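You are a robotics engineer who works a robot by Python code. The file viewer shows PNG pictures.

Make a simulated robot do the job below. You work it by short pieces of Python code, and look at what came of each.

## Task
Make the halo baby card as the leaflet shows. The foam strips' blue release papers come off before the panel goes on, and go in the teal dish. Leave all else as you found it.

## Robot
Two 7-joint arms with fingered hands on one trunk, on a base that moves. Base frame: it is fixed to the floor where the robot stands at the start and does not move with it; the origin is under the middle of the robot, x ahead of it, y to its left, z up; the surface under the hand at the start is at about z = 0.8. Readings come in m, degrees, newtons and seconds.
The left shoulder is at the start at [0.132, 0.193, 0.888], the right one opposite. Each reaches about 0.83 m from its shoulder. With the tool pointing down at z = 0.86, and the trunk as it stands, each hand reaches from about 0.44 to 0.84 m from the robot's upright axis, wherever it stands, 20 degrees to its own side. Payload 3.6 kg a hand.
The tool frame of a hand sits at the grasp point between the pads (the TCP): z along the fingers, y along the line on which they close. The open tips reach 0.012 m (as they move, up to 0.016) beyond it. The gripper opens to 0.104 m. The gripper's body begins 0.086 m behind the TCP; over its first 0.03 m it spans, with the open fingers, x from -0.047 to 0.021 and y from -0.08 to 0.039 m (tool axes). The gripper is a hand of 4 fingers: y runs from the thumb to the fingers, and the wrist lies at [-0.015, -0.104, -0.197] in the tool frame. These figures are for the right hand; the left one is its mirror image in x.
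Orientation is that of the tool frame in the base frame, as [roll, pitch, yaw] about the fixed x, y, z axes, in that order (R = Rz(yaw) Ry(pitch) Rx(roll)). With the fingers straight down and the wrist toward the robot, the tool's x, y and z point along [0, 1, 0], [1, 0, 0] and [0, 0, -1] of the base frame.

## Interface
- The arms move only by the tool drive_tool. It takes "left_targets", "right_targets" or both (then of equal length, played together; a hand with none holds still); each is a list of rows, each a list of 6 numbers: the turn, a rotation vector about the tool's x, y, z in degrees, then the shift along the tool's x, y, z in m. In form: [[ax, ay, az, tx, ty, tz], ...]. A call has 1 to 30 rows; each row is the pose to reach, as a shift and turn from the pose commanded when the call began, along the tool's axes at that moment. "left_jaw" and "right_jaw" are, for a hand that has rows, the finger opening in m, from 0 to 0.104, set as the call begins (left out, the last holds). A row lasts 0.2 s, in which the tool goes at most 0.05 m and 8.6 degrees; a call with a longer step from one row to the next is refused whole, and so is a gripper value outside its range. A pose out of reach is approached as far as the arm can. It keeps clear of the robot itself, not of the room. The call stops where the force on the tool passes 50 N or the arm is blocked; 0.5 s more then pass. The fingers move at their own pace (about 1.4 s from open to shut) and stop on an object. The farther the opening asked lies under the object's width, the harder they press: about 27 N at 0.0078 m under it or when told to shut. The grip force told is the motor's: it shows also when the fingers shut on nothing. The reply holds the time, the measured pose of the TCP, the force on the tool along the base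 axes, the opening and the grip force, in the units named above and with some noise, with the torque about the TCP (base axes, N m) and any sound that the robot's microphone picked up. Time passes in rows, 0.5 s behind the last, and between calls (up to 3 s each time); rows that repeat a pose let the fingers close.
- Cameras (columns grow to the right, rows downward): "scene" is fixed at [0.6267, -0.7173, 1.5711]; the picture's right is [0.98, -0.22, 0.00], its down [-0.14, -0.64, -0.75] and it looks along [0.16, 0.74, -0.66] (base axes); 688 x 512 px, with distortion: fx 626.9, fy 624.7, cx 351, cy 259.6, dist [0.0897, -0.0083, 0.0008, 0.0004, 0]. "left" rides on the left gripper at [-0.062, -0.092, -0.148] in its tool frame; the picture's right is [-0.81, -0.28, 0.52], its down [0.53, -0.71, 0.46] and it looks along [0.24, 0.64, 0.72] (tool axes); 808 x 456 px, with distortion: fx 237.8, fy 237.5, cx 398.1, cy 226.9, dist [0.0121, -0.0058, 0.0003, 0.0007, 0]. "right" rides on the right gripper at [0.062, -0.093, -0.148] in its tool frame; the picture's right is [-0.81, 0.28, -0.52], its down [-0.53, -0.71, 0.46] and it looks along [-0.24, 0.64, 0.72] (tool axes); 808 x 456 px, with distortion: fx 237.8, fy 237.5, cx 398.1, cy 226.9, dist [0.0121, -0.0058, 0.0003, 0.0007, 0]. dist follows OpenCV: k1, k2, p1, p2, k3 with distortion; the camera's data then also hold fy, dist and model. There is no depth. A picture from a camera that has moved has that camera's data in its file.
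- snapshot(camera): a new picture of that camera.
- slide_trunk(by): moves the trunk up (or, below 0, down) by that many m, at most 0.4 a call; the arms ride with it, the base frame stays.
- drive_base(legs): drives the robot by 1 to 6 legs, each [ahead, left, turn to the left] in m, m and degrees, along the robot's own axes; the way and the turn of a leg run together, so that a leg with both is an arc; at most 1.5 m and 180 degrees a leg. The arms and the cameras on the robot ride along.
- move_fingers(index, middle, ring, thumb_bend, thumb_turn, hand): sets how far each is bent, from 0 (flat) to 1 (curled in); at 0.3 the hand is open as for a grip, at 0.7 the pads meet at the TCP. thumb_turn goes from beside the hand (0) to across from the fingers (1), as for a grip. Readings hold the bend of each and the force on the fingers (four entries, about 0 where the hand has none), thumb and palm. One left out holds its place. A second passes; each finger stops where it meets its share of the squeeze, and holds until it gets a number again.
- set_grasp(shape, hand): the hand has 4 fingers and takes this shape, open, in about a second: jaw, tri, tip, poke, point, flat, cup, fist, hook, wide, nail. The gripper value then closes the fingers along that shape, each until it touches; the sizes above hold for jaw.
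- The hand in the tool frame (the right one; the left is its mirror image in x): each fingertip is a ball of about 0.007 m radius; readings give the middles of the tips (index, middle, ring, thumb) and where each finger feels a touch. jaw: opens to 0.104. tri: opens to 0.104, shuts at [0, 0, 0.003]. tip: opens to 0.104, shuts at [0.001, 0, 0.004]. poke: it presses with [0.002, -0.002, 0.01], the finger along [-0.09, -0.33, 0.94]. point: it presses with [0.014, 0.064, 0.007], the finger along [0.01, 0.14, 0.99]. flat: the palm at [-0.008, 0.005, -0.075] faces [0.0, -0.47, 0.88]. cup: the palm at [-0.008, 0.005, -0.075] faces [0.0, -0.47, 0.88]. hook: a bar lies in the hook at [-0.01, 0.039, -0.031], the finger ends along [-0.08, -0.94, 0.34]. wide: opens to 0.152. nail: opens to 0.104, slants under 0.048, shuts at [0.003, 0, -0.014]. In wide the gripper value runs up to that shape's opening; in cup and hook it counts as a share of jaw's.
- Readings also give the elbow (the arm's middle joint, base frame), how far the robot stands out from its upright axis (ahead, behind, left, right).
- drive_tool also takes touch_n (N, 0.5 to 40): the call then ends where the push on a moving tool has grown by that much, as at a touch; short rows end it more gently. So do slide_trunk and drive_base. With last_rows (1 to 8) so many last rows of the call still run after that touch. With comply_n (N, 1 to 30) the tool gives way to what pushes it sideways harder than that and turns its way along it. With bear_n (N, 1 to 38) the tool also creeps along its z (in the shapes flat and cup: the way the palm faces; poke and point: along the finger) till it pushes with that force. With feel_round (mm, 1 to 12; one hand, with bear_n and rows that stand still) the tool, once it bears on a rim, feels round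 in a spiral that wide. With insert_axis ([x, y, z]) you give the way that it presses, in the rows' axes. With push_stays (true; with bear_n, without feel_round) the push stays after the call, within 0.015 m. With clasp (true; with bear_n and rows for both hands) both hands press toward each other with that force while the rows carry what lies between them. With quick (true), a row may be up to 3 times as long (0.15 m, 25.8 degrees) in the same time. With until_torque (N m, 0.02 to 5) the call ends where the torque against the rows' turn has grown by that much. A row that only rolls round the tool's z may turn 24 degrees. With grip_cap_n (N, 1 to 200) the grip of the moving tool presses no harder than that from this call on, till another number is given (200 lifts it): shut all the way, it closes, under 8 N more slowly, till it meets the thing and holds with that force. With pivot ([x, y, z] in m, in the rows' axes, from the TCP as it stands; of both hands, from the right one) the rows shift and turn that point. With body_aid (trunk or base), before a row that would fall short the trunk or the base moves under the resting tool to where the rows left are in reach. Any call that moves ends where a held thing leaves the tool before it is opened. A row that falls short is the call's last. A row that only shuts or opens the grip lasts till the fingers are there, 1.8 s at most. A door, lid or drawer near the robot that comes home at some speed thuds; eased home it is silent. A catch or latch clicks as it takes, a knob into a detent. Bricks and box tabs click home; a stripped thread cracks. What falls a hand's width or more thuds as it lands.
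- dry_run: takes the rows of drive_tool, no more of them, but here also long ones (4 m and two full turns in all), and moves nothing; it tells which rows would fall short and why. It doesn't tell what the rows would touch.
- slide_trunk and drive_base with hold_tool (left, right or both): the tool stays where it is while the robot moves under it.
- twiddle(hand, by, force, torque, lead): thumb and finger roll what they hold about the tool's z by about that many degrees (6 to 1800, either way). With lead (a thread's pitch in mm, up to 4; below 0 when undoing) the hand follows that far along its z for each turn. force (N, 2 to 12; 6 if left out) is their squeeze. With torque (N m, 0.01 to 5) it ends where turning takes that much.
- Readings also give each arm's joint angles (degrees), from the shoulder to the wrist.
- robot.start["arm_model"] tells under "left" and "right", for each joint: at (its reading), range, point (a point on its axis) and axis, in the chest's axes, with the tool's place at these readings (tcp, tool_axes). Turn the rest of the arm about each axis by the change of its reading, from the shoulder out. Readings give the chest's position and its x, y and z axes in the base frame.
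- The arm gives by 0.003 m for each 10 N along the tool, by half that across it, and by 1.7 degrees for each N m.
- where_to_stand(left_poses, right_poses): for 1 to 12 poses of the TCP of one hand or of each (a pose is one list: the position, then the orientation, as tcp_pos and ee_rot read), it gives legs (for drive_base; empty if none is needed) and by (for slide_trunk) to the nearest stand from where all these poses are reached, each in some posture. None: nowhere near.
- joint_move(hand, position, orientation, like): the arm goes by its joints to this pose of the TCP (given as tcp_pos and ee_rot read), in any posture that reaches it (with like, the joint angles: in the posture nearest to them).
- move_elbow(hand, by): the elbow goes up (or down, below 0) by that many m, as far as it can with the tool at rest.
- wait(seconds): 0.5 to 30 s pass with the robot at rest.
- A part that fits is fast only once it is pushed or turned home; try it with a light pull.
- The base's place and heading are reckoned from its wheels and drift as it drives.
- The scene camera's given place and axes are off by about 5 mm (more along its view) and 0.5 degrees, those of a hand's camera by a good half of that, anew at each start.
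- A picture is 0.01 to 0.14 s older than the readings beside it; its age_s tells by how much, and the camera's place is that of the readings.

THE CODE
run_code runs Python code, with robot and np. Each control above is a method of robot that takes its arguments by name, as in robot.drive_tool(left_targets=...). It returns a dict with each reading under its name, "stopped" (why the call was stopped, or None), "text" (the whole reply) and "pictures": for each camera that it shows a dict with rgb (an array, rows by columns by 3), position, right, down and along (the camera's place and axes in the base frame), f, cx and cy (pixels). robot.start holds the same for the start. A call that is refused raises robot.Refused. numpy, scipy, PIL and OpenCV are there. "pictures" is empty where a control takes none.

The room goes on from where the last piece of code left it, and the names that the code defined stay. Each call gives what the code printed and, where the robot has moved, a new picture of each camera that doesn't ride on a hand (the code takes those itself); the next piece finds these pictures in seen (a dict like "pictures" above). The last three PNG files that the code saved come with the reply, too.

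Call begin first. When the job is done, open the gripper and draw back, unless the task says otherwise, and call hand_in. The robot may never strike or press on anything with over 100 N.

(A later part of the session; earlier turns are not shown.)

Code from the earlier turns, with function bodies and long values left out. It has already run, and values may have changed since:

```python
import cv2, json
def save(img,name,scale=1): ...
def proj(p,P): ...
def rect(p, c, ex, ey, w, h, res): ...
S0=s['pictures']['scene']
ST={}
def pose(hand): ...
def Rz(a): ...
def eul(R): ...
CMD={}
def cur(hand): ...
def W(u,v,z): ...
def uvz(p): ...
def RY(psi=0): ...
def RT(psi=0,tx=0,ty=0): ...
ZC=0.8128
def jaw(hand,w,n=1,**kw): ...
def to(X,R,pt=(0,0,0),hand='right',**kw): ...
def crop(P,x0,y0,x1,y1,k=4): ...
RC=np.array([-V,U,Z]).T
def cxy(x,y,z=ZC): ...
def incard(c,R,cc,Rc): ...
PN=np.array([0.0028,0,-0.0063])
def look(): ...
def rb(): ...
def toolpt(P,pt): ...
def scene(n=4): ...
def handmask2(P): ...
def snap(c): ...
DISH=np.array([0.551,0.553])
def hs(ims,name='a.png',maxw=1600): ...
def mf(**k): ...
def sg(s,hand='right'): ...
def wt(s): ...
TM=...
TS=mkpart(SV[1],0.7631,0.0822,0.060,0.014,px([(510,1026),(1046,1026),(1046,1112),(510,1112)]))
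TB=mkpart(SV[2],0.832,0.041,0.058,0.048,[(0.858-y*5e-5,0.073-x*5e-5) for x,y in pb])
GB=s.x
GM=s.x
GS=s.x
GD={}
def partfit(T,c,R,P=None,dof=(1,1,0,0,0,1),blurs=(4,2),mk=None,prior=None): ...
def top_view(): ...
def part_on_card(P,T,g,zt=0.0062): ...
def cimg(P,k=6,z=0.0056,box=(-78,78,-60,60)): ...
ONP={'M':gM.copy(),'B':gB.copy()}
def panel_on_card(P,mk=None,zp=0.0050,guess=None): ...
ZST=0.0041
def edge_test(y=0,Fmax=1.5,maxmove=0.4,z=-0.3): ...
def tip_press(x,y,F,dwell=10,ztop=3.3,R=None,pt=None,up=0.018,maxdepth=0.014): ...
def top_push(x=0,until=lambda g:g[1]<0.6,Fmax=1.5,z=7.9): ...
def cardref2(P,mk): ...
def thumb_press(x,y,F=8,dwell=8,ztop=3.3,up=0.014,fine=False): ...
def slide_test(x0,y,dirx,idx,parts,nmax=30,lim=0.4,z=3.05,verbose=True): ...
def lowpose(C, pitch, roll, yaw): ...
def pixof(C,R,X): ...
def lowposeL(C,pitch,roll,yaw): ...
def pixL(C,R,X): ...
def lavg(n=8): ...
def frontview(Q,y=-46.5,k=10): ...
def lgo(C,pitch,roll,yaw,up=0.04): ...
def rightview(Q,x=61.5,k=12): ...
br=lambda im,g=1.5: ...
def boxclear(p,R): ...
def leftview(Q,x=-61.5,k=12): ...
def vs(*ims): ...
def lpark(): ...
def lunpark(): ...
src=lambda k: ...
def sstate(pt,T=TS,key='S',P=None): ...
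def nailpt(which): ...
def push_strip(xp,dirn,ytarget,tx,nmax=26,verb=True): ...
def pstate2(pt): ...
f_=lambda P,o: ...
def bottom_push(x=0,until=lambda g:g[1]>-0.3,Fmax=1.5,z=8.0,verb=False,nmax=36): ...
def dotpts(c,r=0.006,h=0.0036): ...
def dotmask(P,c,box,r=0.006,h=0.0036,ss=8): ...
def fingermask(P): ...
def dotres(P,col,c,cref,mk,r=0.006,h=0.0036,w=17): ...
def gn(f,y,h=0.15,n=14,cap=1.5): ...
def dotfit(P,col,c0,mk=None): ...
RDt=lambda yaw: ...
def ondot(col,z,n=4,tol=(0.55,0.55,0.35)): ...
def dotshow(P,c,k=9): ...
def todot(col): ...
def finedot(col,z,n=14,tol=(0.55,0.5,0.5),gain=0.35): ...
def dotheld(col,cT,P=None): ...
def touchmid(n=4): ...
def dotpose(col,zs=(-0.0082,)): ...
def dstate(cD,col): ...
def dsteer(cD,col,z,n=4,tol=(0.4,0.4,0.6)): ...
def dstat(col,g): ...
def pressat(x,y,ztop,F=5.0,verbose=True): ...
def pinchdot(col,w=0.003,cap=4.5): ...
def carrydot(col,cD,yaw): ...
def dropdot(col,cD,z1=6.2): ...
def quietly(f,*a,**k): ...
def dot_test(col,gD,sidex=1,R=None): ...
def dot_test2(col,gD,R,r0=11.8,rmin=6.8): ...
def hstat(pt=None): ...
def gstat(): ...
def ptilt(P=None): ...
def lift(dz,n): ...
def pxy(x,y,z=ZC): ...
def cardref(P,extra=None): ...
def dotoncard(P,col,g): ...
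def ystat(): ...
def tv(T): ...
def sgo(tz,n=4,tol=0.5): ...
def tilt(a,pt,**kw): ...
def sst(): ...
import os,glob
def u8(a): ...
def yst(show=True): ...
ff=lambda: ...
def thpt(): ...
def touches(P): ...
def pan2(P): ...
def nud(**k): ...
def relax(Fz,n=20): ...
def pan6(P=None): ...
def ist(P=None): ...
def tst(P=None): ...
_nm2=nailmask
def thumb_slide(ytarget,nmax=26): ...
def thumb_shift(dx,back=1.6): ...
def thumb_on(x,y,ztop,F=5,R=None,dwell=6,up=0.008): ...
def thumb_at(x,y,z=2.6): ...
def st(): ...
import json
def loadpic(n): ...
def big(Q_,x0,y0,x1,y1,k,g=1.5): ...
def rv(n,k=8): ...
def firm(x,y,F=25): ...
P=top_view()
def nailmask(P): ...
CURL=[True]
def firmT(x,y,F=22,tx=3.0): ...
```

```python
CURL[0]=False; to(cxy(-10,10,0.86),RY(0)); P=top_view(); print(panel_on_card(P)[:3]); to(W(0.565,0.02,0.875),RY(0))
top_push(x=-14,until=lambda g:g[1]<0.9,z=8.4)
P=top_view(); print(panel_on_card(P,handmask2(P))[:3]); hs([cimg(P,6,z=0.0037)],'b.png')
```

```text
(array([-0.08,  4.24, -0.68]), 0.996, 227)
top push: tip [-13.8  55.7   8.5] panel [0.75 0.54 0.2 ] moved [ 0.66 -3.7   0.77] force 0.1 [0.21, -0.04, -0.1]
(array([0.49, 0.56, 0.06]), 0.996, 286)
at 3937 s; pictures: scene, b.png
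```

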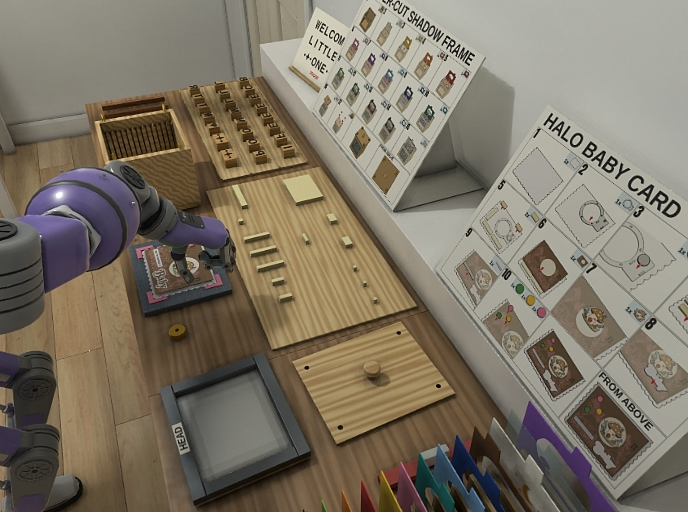

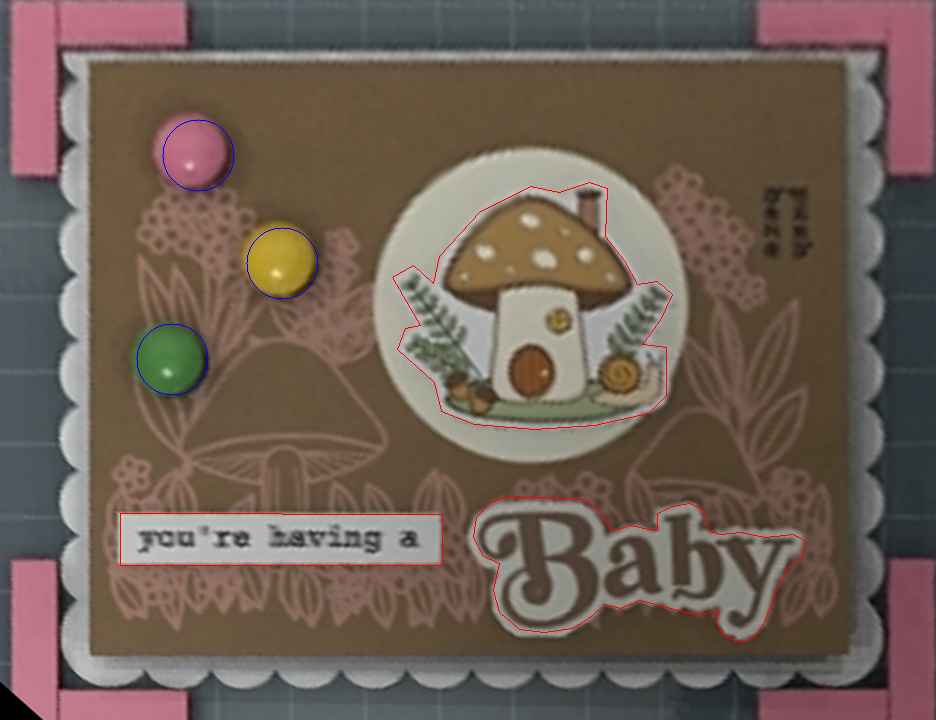

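```python
to(W(0.565,0.02,0.875),RY(0)); sg('nail'); CMD.clear(); wt(2.0); jaw('right',0.0,9,grip_cap_n=8); rb()
def firmN(x,y,F=24,R=None):
    R=RT(0,-1.0,0) if R is None else R; pt=PN
    to(pxy(x,y,ZC+0.024),R,pt,step=0.03); rb(); to(pxy(x,y,ZC+0.008),R,pt,step=0.007,hold=3)
    def st():
        P=look(); cp,Rp,s=cardref(P); return Rp.T@(toolpt(P,pt)-cp)*1000,s,P
    for i in range(4):
        L,s,P=st(); d=(np.array([x,y,5.5])-L)/1000
        if s<0.55 or np.abs(d).max()<0.0007 or np.abs(d).max()>0.006 or ST['right_mean force'][2]>0.8: break
        nud(du=d[1]*0.65,dv=-d[0]*0.65,dz=d[2]*0.65,step=0.004)
    g0=panel_on_card(P)[0].copy(); z0=cur('right')[0][2]; log=[]
    for i in range(40):
        f=ST['right_mean force'][2]
        if f>=F or z0-cur('right')[0][2]>0.018: break
        Fh=uvz(ST['right_mean force']); c_=lambda a:float(np.clip(a*0.0002,-0.0006,0.0006)) if abs(a)>0.6 else 0
        nud(dz=-(0.0006 if f<0.5 else 0.0009),du=c_(Fh[0]),dv=c_(Fh[1])); log.append(round(ST['right_mean force'][2]))
        if i%3==2:
            o=panel_on_card(look())
            if o[1]>0.7 and (np.abs(o[0]-g0)[:2].max()>1.5 or abs(o[0][2]-g0[2])>1.2): print('shifting',o[0]); break
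    nud(hold=10); P=look(); print((x,y),'ref',s,L.round(1),'F',uvz(ST['right_mean force']).round(1),ST['right_finger forces'],log,ST.get('sound'))
    for i in range(30):
        if ST['right_mean force'][2]<0.6: break
        Fh=uvz(ST['right_mean force']); c_=lambda a:float(np.clip(a*0.0002,-0.0006,0.0006)) if abs(a)>0.6 else 0
        nud(dz=0.001,du=c_(Fh[0]),dv=c_(Fh[1]))
    nud(dz=0.004,step=0.002); nud(dz=0.016,step=0.007); P=rb(); print('   panel',g0,'->',panel_on_card(P)[:2])
firmN(48,39.5,F=22)
firmN(40,-19,F=27)
firmN(-16,39,F=27,R=RT(14,-1.0,0))
to(cxy(-10,20,0.86),RY(0)); P=top_view(); print(panel_on_card(P)[:3])
```

```text
(48, 39.5) ref 0.989 [48.2 39.9  5.7] F [-0.5 -0.4 22. ] [25.1, 0.0, 0.1, 0.1, 21.2, 0.1] [0, 0, 0, 1, 2, 3, 5, 7, 6, 8, 10, 10, 12, 15, 16, 16, 18, 20, 22] None
   panel [0.51 0.57 0.16] -> (array([0.86, 0.85, 0.44]), 0.991)
(40, -19) ref 0.971 [ 39.3 -19.2   5.6] F [-1.3 -1.2 27.4] [31.7, 0.1, 0.1, 0.1, 24.6, 0.0] [0, 0, 0, 0, 1, 3, 5, 5, 7, 9, 10, 11, 14, 15, 16, 18, 20, 21, 22, 23, 25, 28] None
   panel [0.89 1.03 0.46] -> (array([0.88, 1.03, 0.55]), 0.978)
(-16, 39) ref 0.977 [-16.2  38.5   5.7] F [-0.9 -1.3 27.3] [32.6, 0.1, 0.0, 0.1, 23.0, 0.0] [0, 0, 0, 0, 0, 1, 4, 4, 6, 8, 10, 12, 12, 14, 16, 15, 18, 20, 22, 22, 23, 25, 28] None
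   panel [0.92 0.82 0.56] -> (array([0.81, 0.98, 0.56]), 0.979)
(array([0.63, 1.01, 0.52]), 0.996, 287)
at 4079 s; pictures: scene
```

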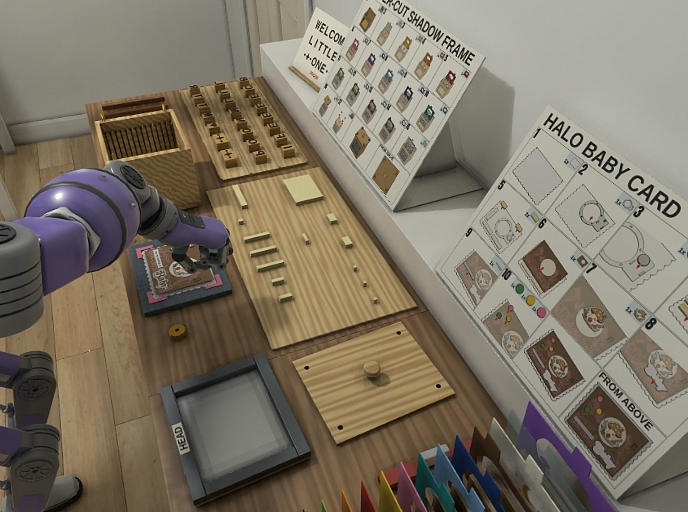

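```python
to(W(0.565,0.02,0.875),RY(0))
top_push(x=34,until=lambda g:g[1]<0.65 or g[2]<0.25,z=8.3)
P=top_view(); print(panel_on_card(P,handmask2(P))[:3]); hs([cimg(P,8,z=0.0037)])
```

```text
top push: tip [33.7 55.4  8.6] panel [0.35 0.19 0.05] moved [-0.35 -0.76 -0.53] force 0.2 [-0.05, 0.17, -0.16]
(array([ 0.21,  0.12, -0.08]), 0.995, 307)
at 4097 s; pictures: scene, a.png
```

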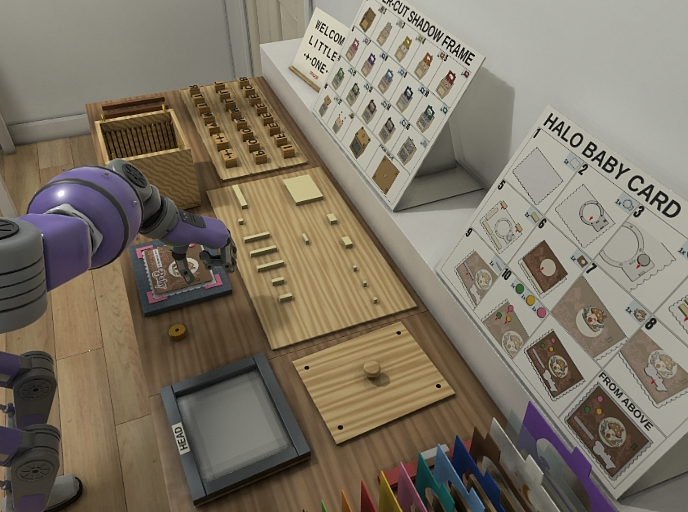

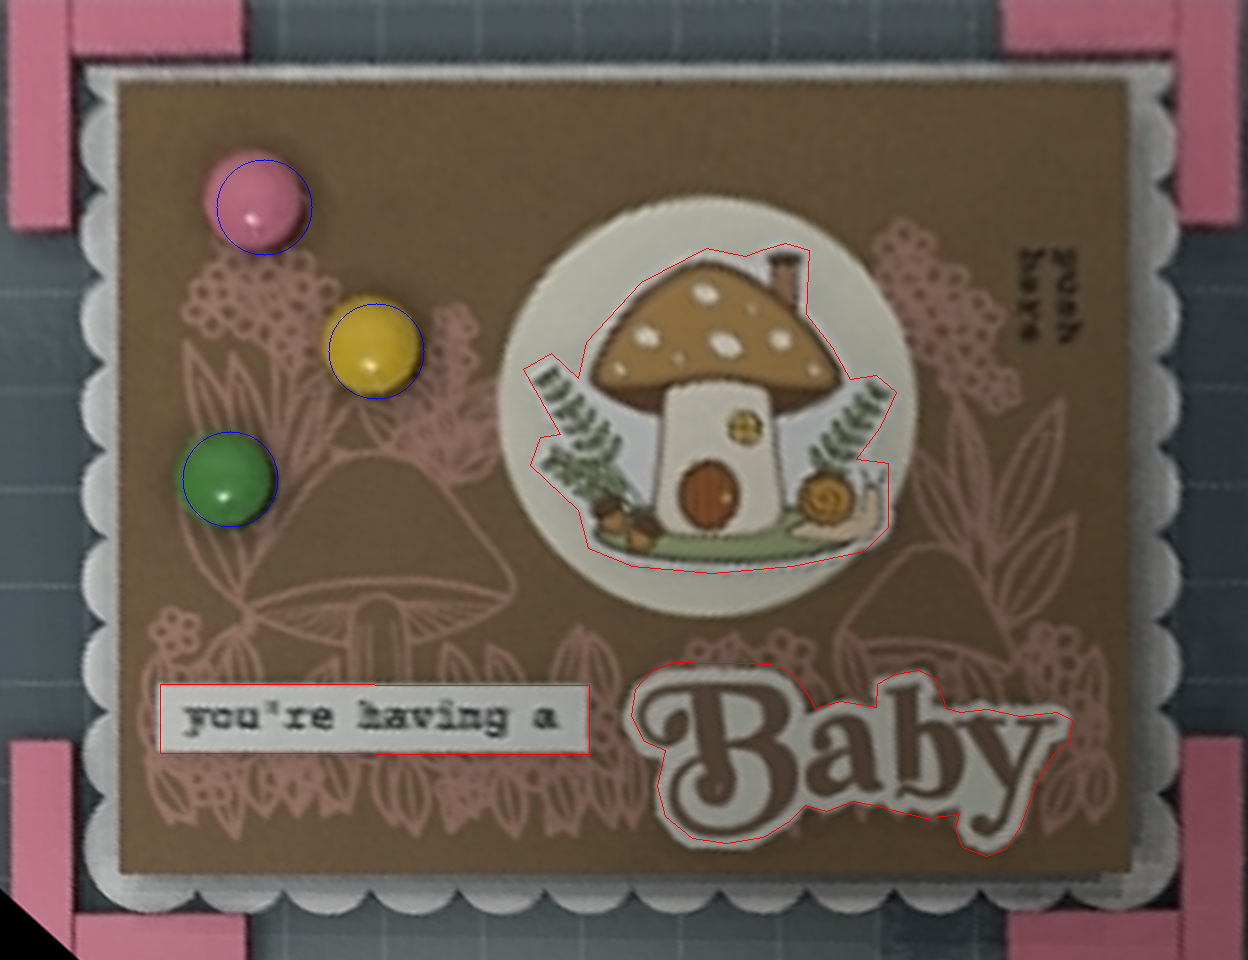

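```python
to(W(0.565,0.02,0.875),RY(0)); sg('nail'); CMD.clear(); wt(2.0); jaw('right',0.0,9,grip_cap_n=6); rb()
firmN(-16,-8,F=11,R=RT(0,-1.0,0))
to(cxy(-10,20,0.86),RY(0)); P=top_view(); print(panel_on_card(P)[:3])
cp,Rp,s=cardref(P)
print('S',part_on_card(P,TS,GS,zt=0.0041)[:2],'target',GS)
for nm,T,g_ in (('M',TM,ONP['M']),('B',TB,ONP['B'])):
    c,R,_,sc,fr=partfit(T,cp+Rp@np.array([g_[0]/1000,g_[1]/1000,ZST]),Rp@Rz(g_[2]),P,blurs=(4,2)); print(nm,incard(c,R,cp,Rp)[[0,1,5]].round(2),sc,'target',GM if nm=='M' else GB)
for col in GD: print(col,dotoncard(P,col,GD[col])[:2],'target',GD[col])
print(DISH); Lq=snap('left'); save(Lq['rgb'],'l.png',1.8); hs([cimg(P,7,z=0.0037)])
```

```text
(-16, -8) ref 0.942 [-16.3  -8.    5.9] F [-0.3 -0.1 12.3] [15.8, 0.0, 0.0, 0.1, 0.0, 0.0] [0, 0, 0, 0, 0, 2, 4, 5, 6, 9, 10, 10, 13] None
   panel [ 0.42  0.25 -0.08] -> (array([ 0.4 ,  0.2 , -0.09]), 0.96)
(array([ 0.21,  0.11, -0.07]), 0.996, 307)
S (array([-31.31, -29.74,  -0.14]), 0.995) target [-31.1938 -29.8724  -0.1444]
M [11.34  8.51  0.56] 0.985 target [10.817   8.7372 -0.2165]
B [ 29.49 -32.92  30.59] 0.989 target [ 29.8483 -32.8788  27.9403]
pink (array([-46.12,  34.38]), 0.908) target [-44.9544  34.0884]
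yellow (array([-31.2 ,  16.48]), 0.985) target [-30.9578  16.1219]
green (array([-49.86,  -0.04]), 0.993) target [-49.1809   0.0826]
[0.551 0.553]
at 4136 s; pictures: scene, l.png, a.png
```

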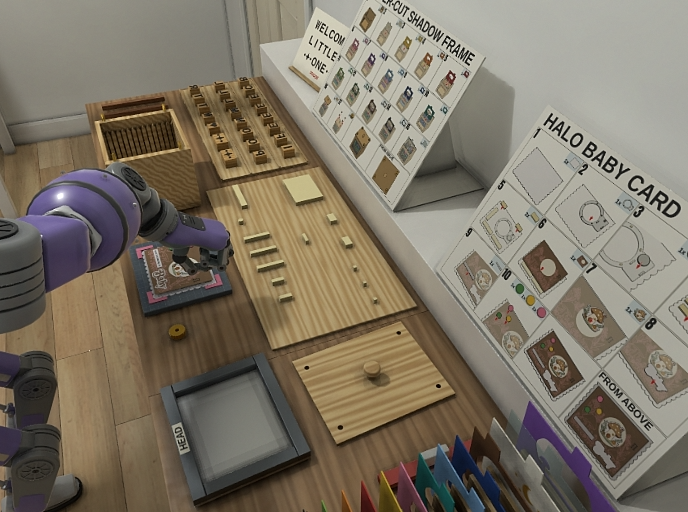

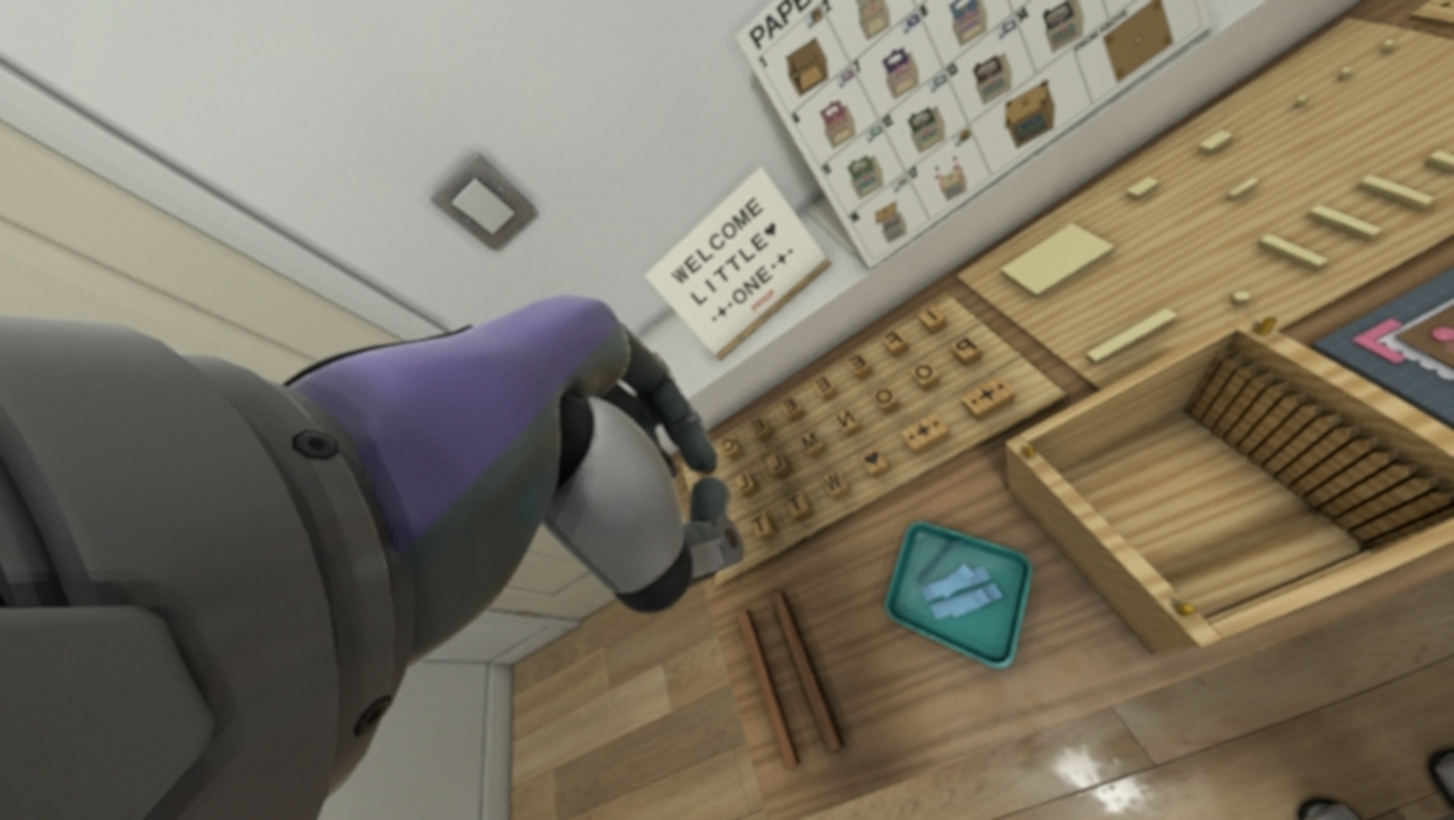

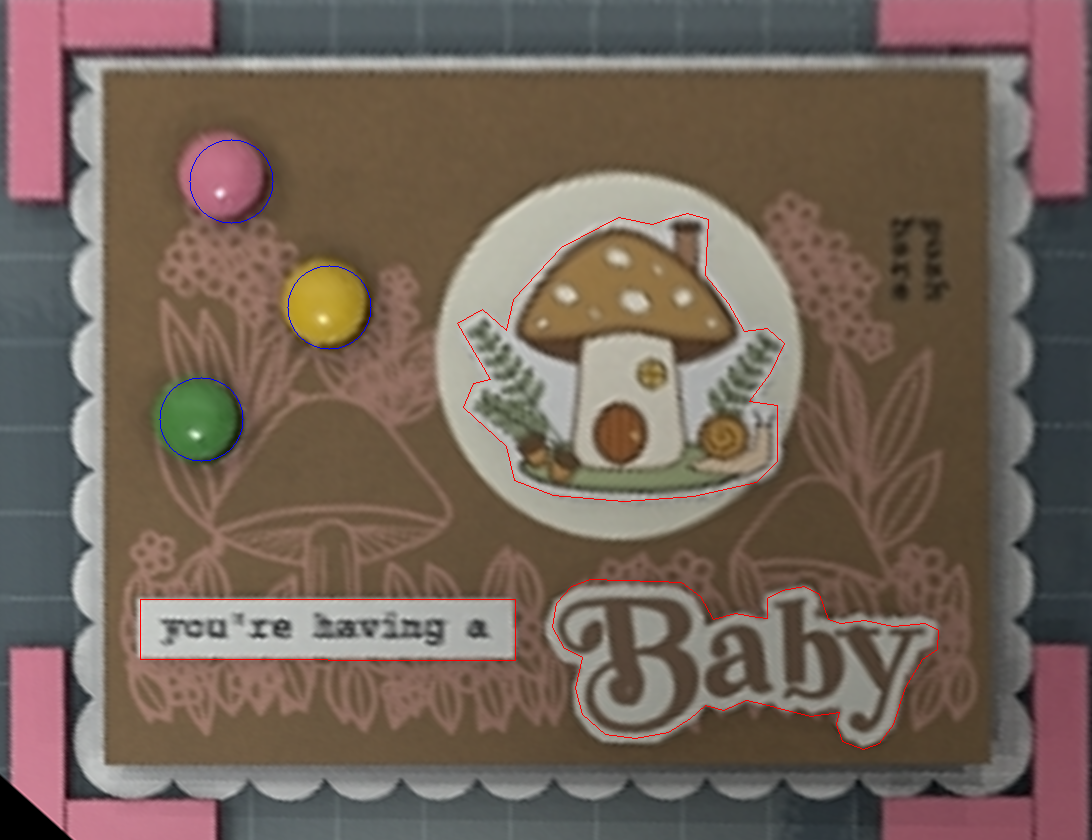

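```python
c=[]
for f in os.listdir('pics'):
    if f.endswith('_right.json') and int(f.split('_')[0])>7200:
        d=json.load(open('pics/'+f)); p=uvz(d['position'])
        if abs(p[0]-0.472)<0.006 and abs(p[1]-0.052)<0.008 and abs(p[2]-1.018)<0.006: c.append(int(f.split('_')[0]))
c.sort(); grp=[]
for n in c:
    if grp and n-grp[-1][-1]<=2: grp[-1].append(n)
    else: grp.append([n])
print(grp)
def rv2(ns,k=6):
    Qs=[loadpic('%d_right'%n) for n in ns]; Q_=Qs[0]; Q_['rgb']=np.mean([q['rgb'] for q in Qs],0).astype(np.uint8)
    for kk in ('position','right','down','along'): Q_[kk]=np.array(Q_[kk])
    return rect(Q_,cxy(0,-42,ZC+0.002),RC[:,0],-RC[:,1],0.16,0.034,0.001/k)
save(np.vstack([np.clip(rv2(g_[:3],8)*1.3,0,255).astype(np.uint8) for g_ in grp[-7:]]),'a.png')
save(crop(Lq,480,280,590,380,9),'b.png')
```

```text
[[7251, 7252, 7253], [7306, 7307, 7308], [7359, 7360, 7361, 7363], [7403, 7404, 7405], [7409], [7441, 7442, 7443], [7510, 7511, 7512], [7566, 7567, 7568], [7760, 7761, 7762], [7799, 7800, 7801], [7852, 7853, 7854]]
at 4136 s; pictures: a.png, b.png
```

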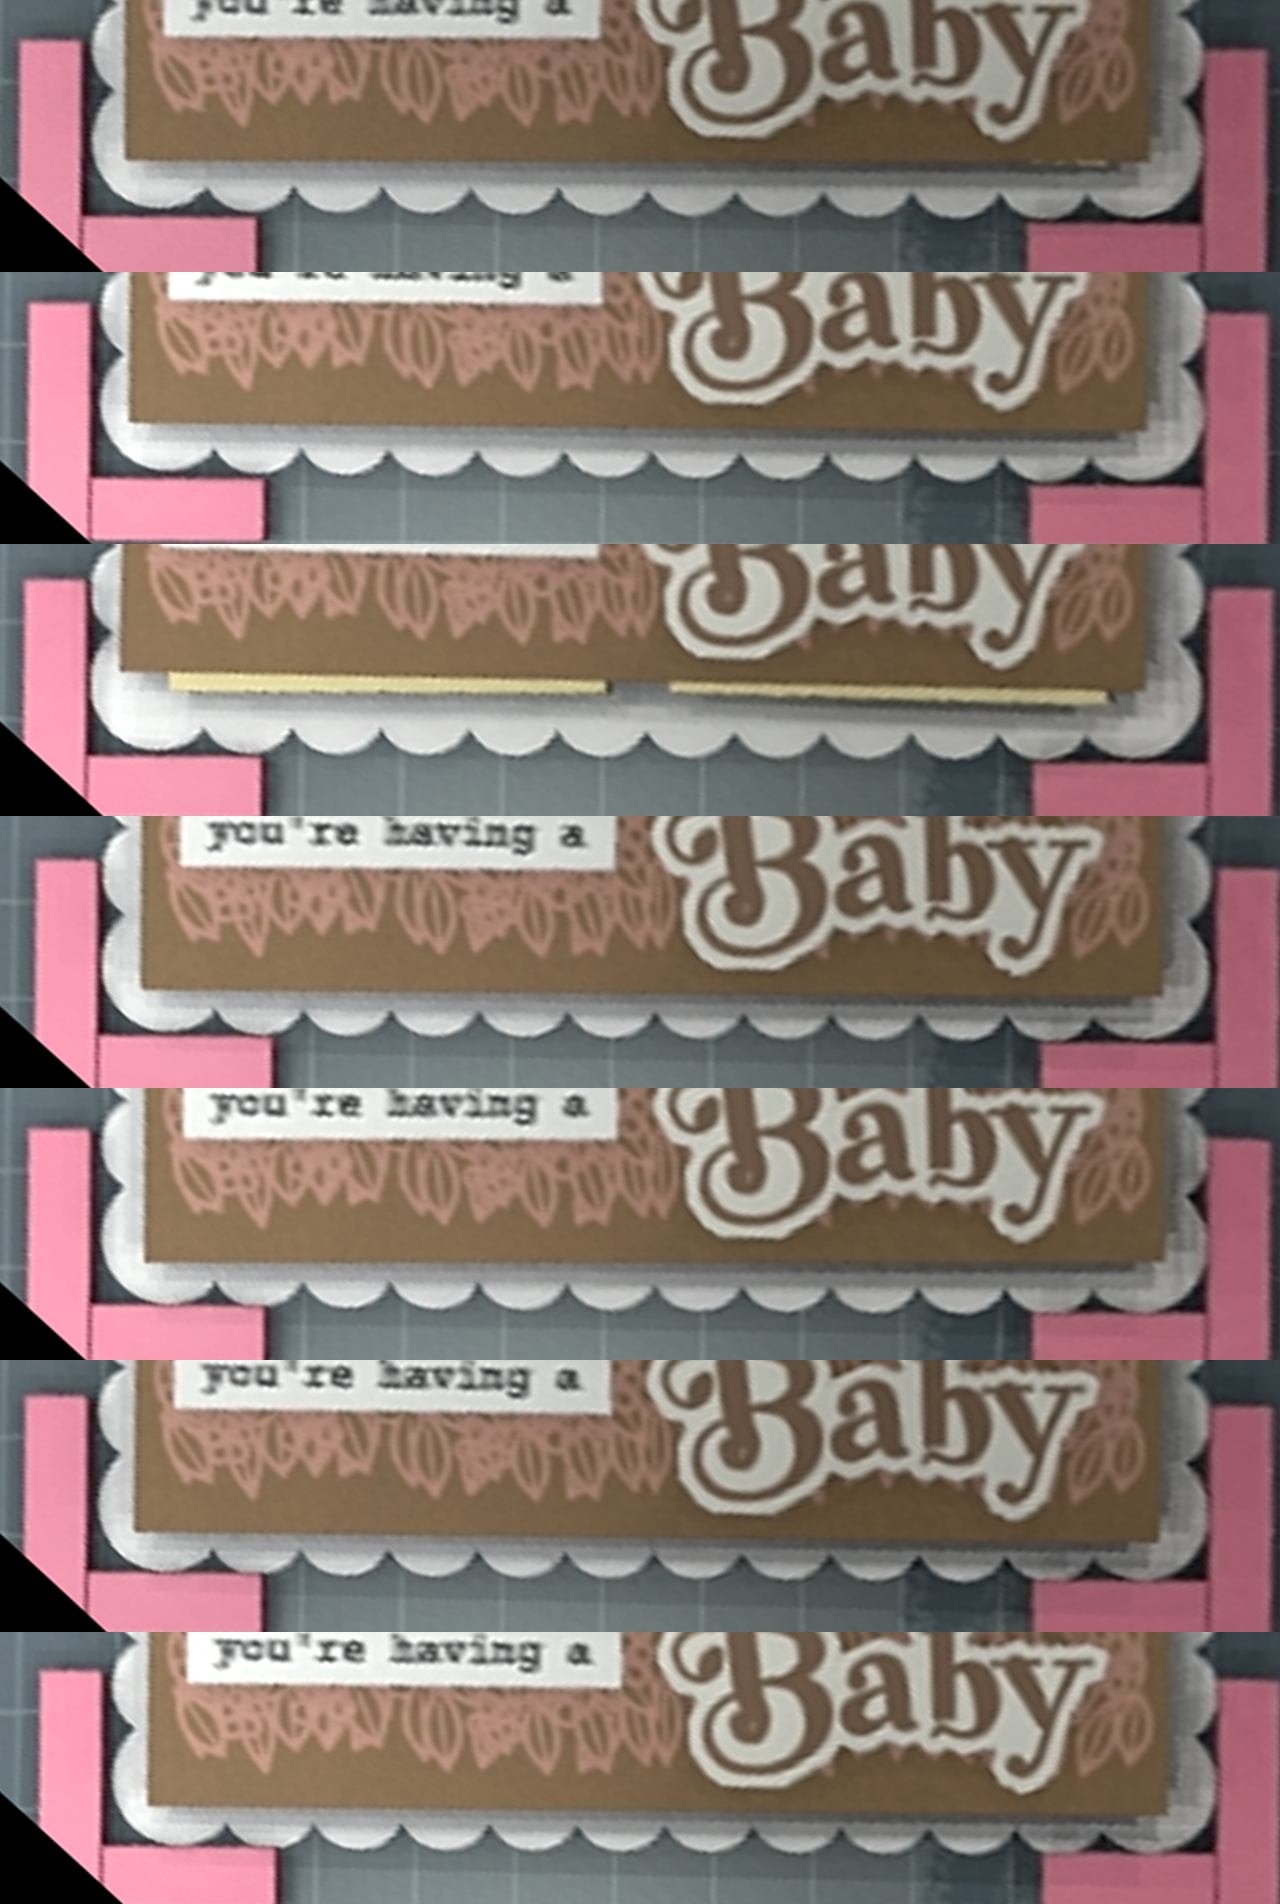

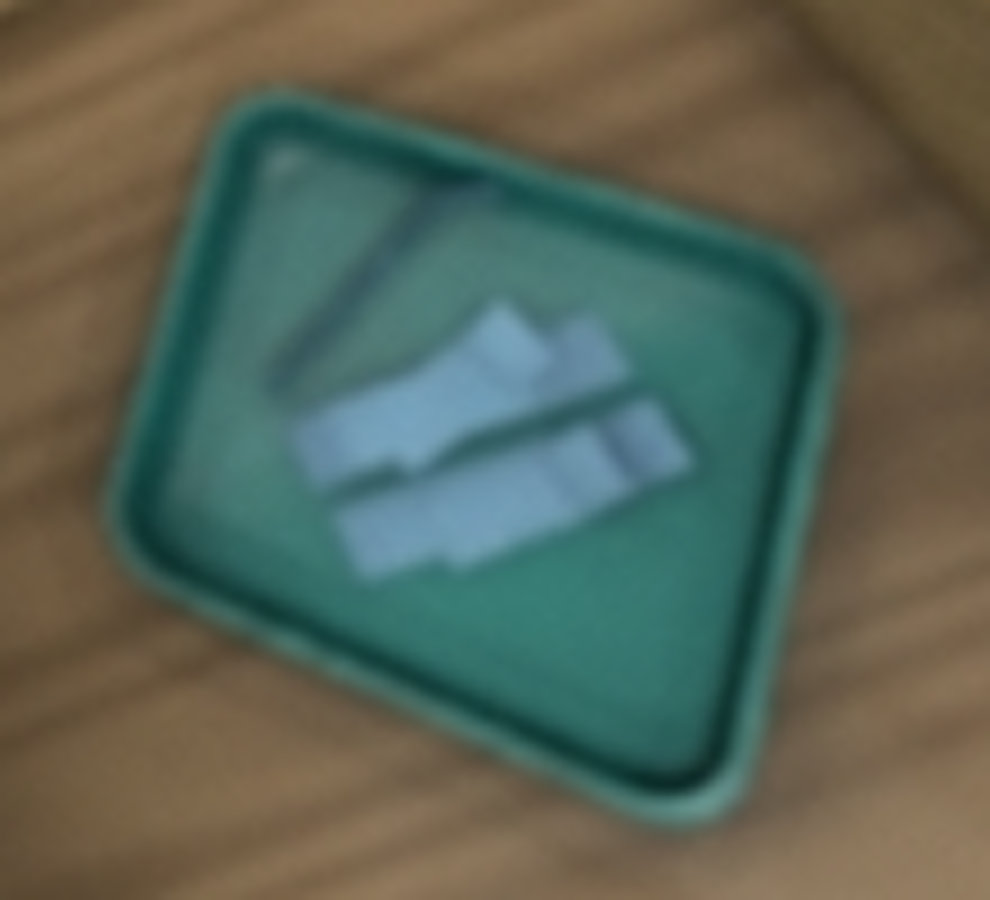

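```python
to(W(0.55,-0.03,0.97),RY(0)); sg('jaw'); CMD.clear(); wt(1.0); jaw('right',0.104,6,grip_cap_n=200)
pL,RL=pose('left'); print(uvz(pL),eul(RY(0).T@RL),ST['left_elbow'] if 'left_elbow' in ST else [k for k in ST if 'elbow' in k]); LP0=(pL.copy(),RL.copy())
r=to(W(0.60,0.62,1.0),RL,hand='left',hold=2,touch_n=3); print(r['stopped'],uvz(pose('left')[0]),uvz(ST['left_elbow']))
Lq=snap('left'); Lq['rgb']=np.mean([snap('left')['rgb'] for i in range(4)],0).astype(np.uint8); q=proj(Lq,W(DISH[0],DISH[1],0.805))[0].astype(int); print(q)
save(np.clip(crop(Lq,max(q[0]-75,0),max(q[1]-75,0),q[0]+75,min(q[1]+75,456),7)*1.2,0,255).astype(np.uint8),'b.png')
```

```text
[0.5609 0.6064 1.1779] [0.   0.1  0.44] [0.1282, 0.6988, 1.1752]
None [0.6001 0.6205 0.9988] [0.2151 0.6749 1.1381]
[548 334]
at 4148 s; pictures: scene, b.png
```

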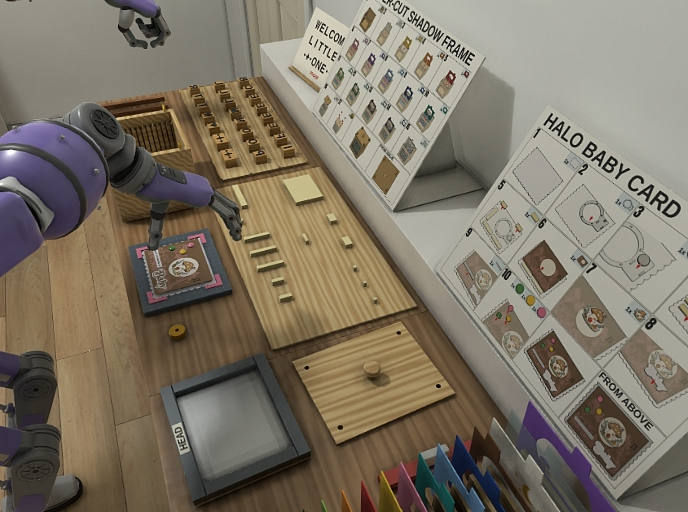

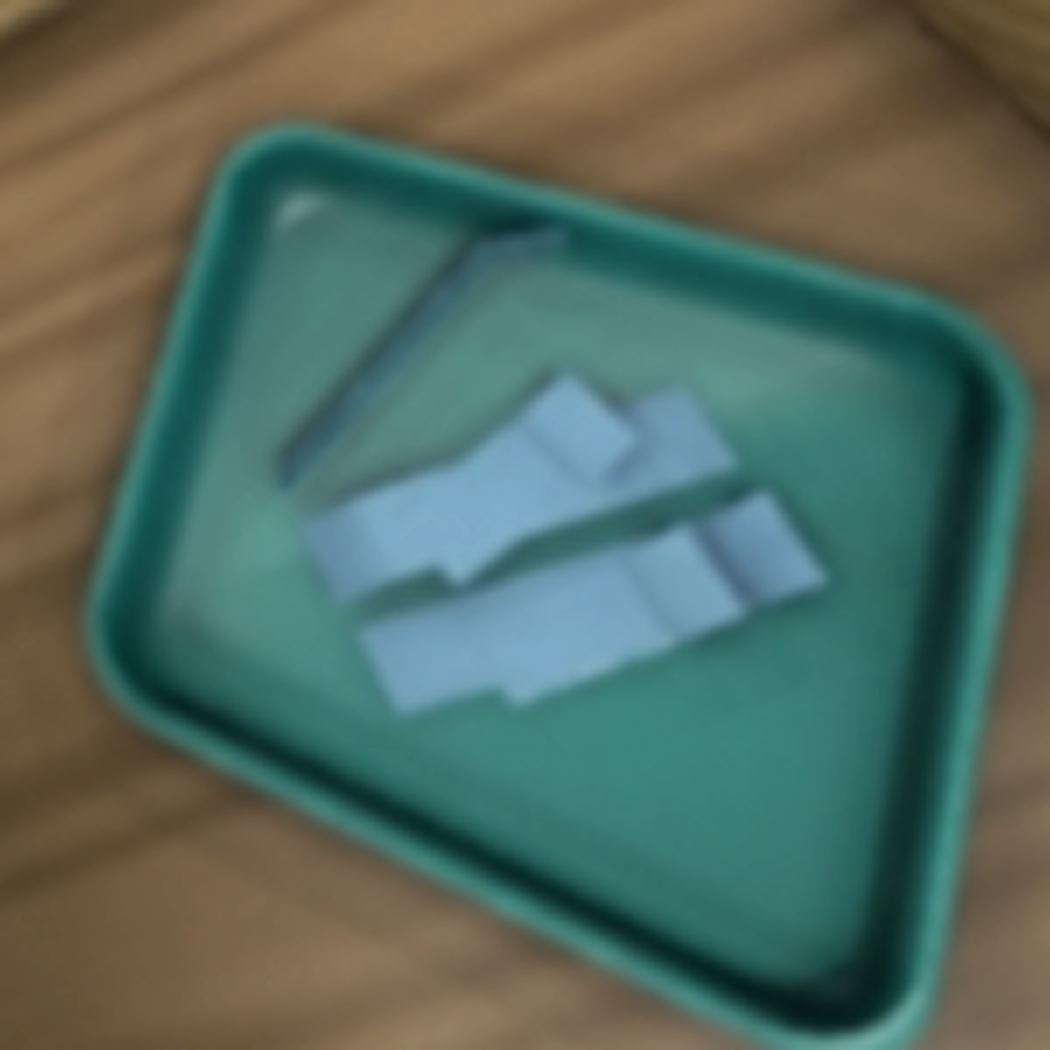

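```python
to(LP0[0],LP0[1],hand='left',hold=1); sg('jaw','left'); CMD.clear(); wt(1.0); jaw('left',0.104,5)
P=look(); print(panel_on_card(P,handmask2(P))[:3])
to(W(0.50,-0.12,1.08),RY(0),hold=2); wt(2.0)
print(uvz(pose('right')[0]),uvz(pose('left')[0]),ST['right_grip_width'],ST['left_grip_width'],ST['right_mean force'],ST['left_mean force'])
Q=scene(4); save(np.hstack([cv2.resize(S0['rgb'],None,fx=1.15,fy=1.15),cv2.resize(Q['rgb'],None,fx=1.15,fy=1.15)]),'a.png'); save(crop(Q,115,215,245,330,7),'b.png')
```

```text
(array([ 0.16,  0.18, -0.1 ]), 0.985, 306)
[ 0.4996 -0.1193  1.0783] [0.5584 0.6059 1.177 ] 0.1014 0.0963 [-0.08, -0.05, -0.02] [-0.05, -0.14, 0.0]
at 4160 s; pictures: scene, a.png, b.png
```

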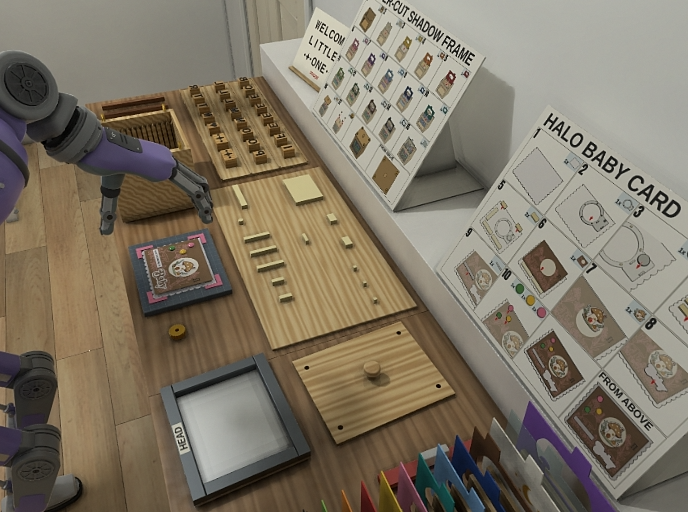

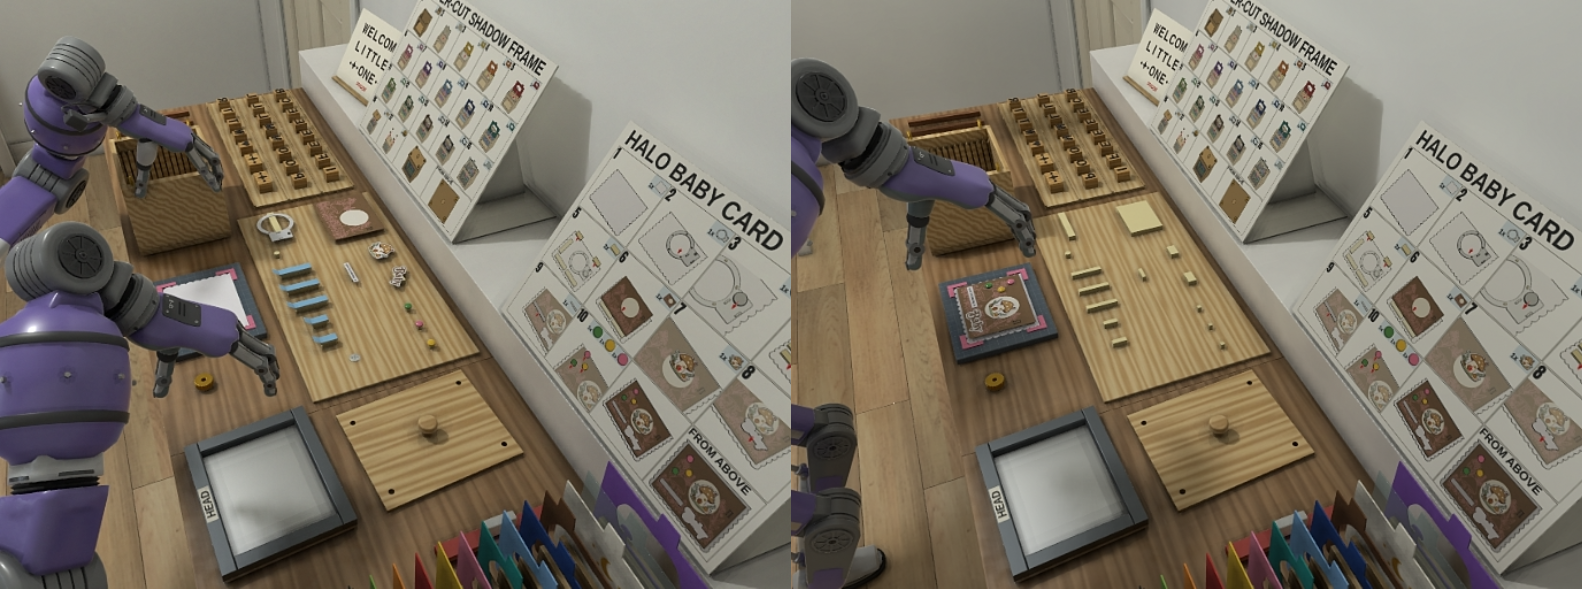

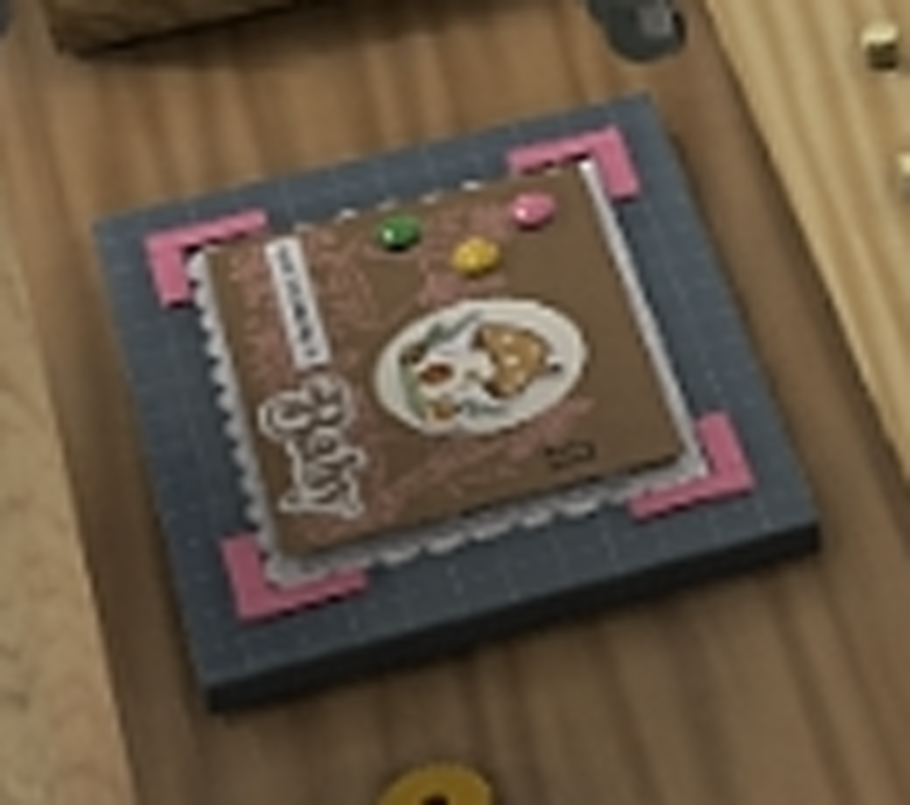

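Request:
hand_in()

```text
Handed in.
```

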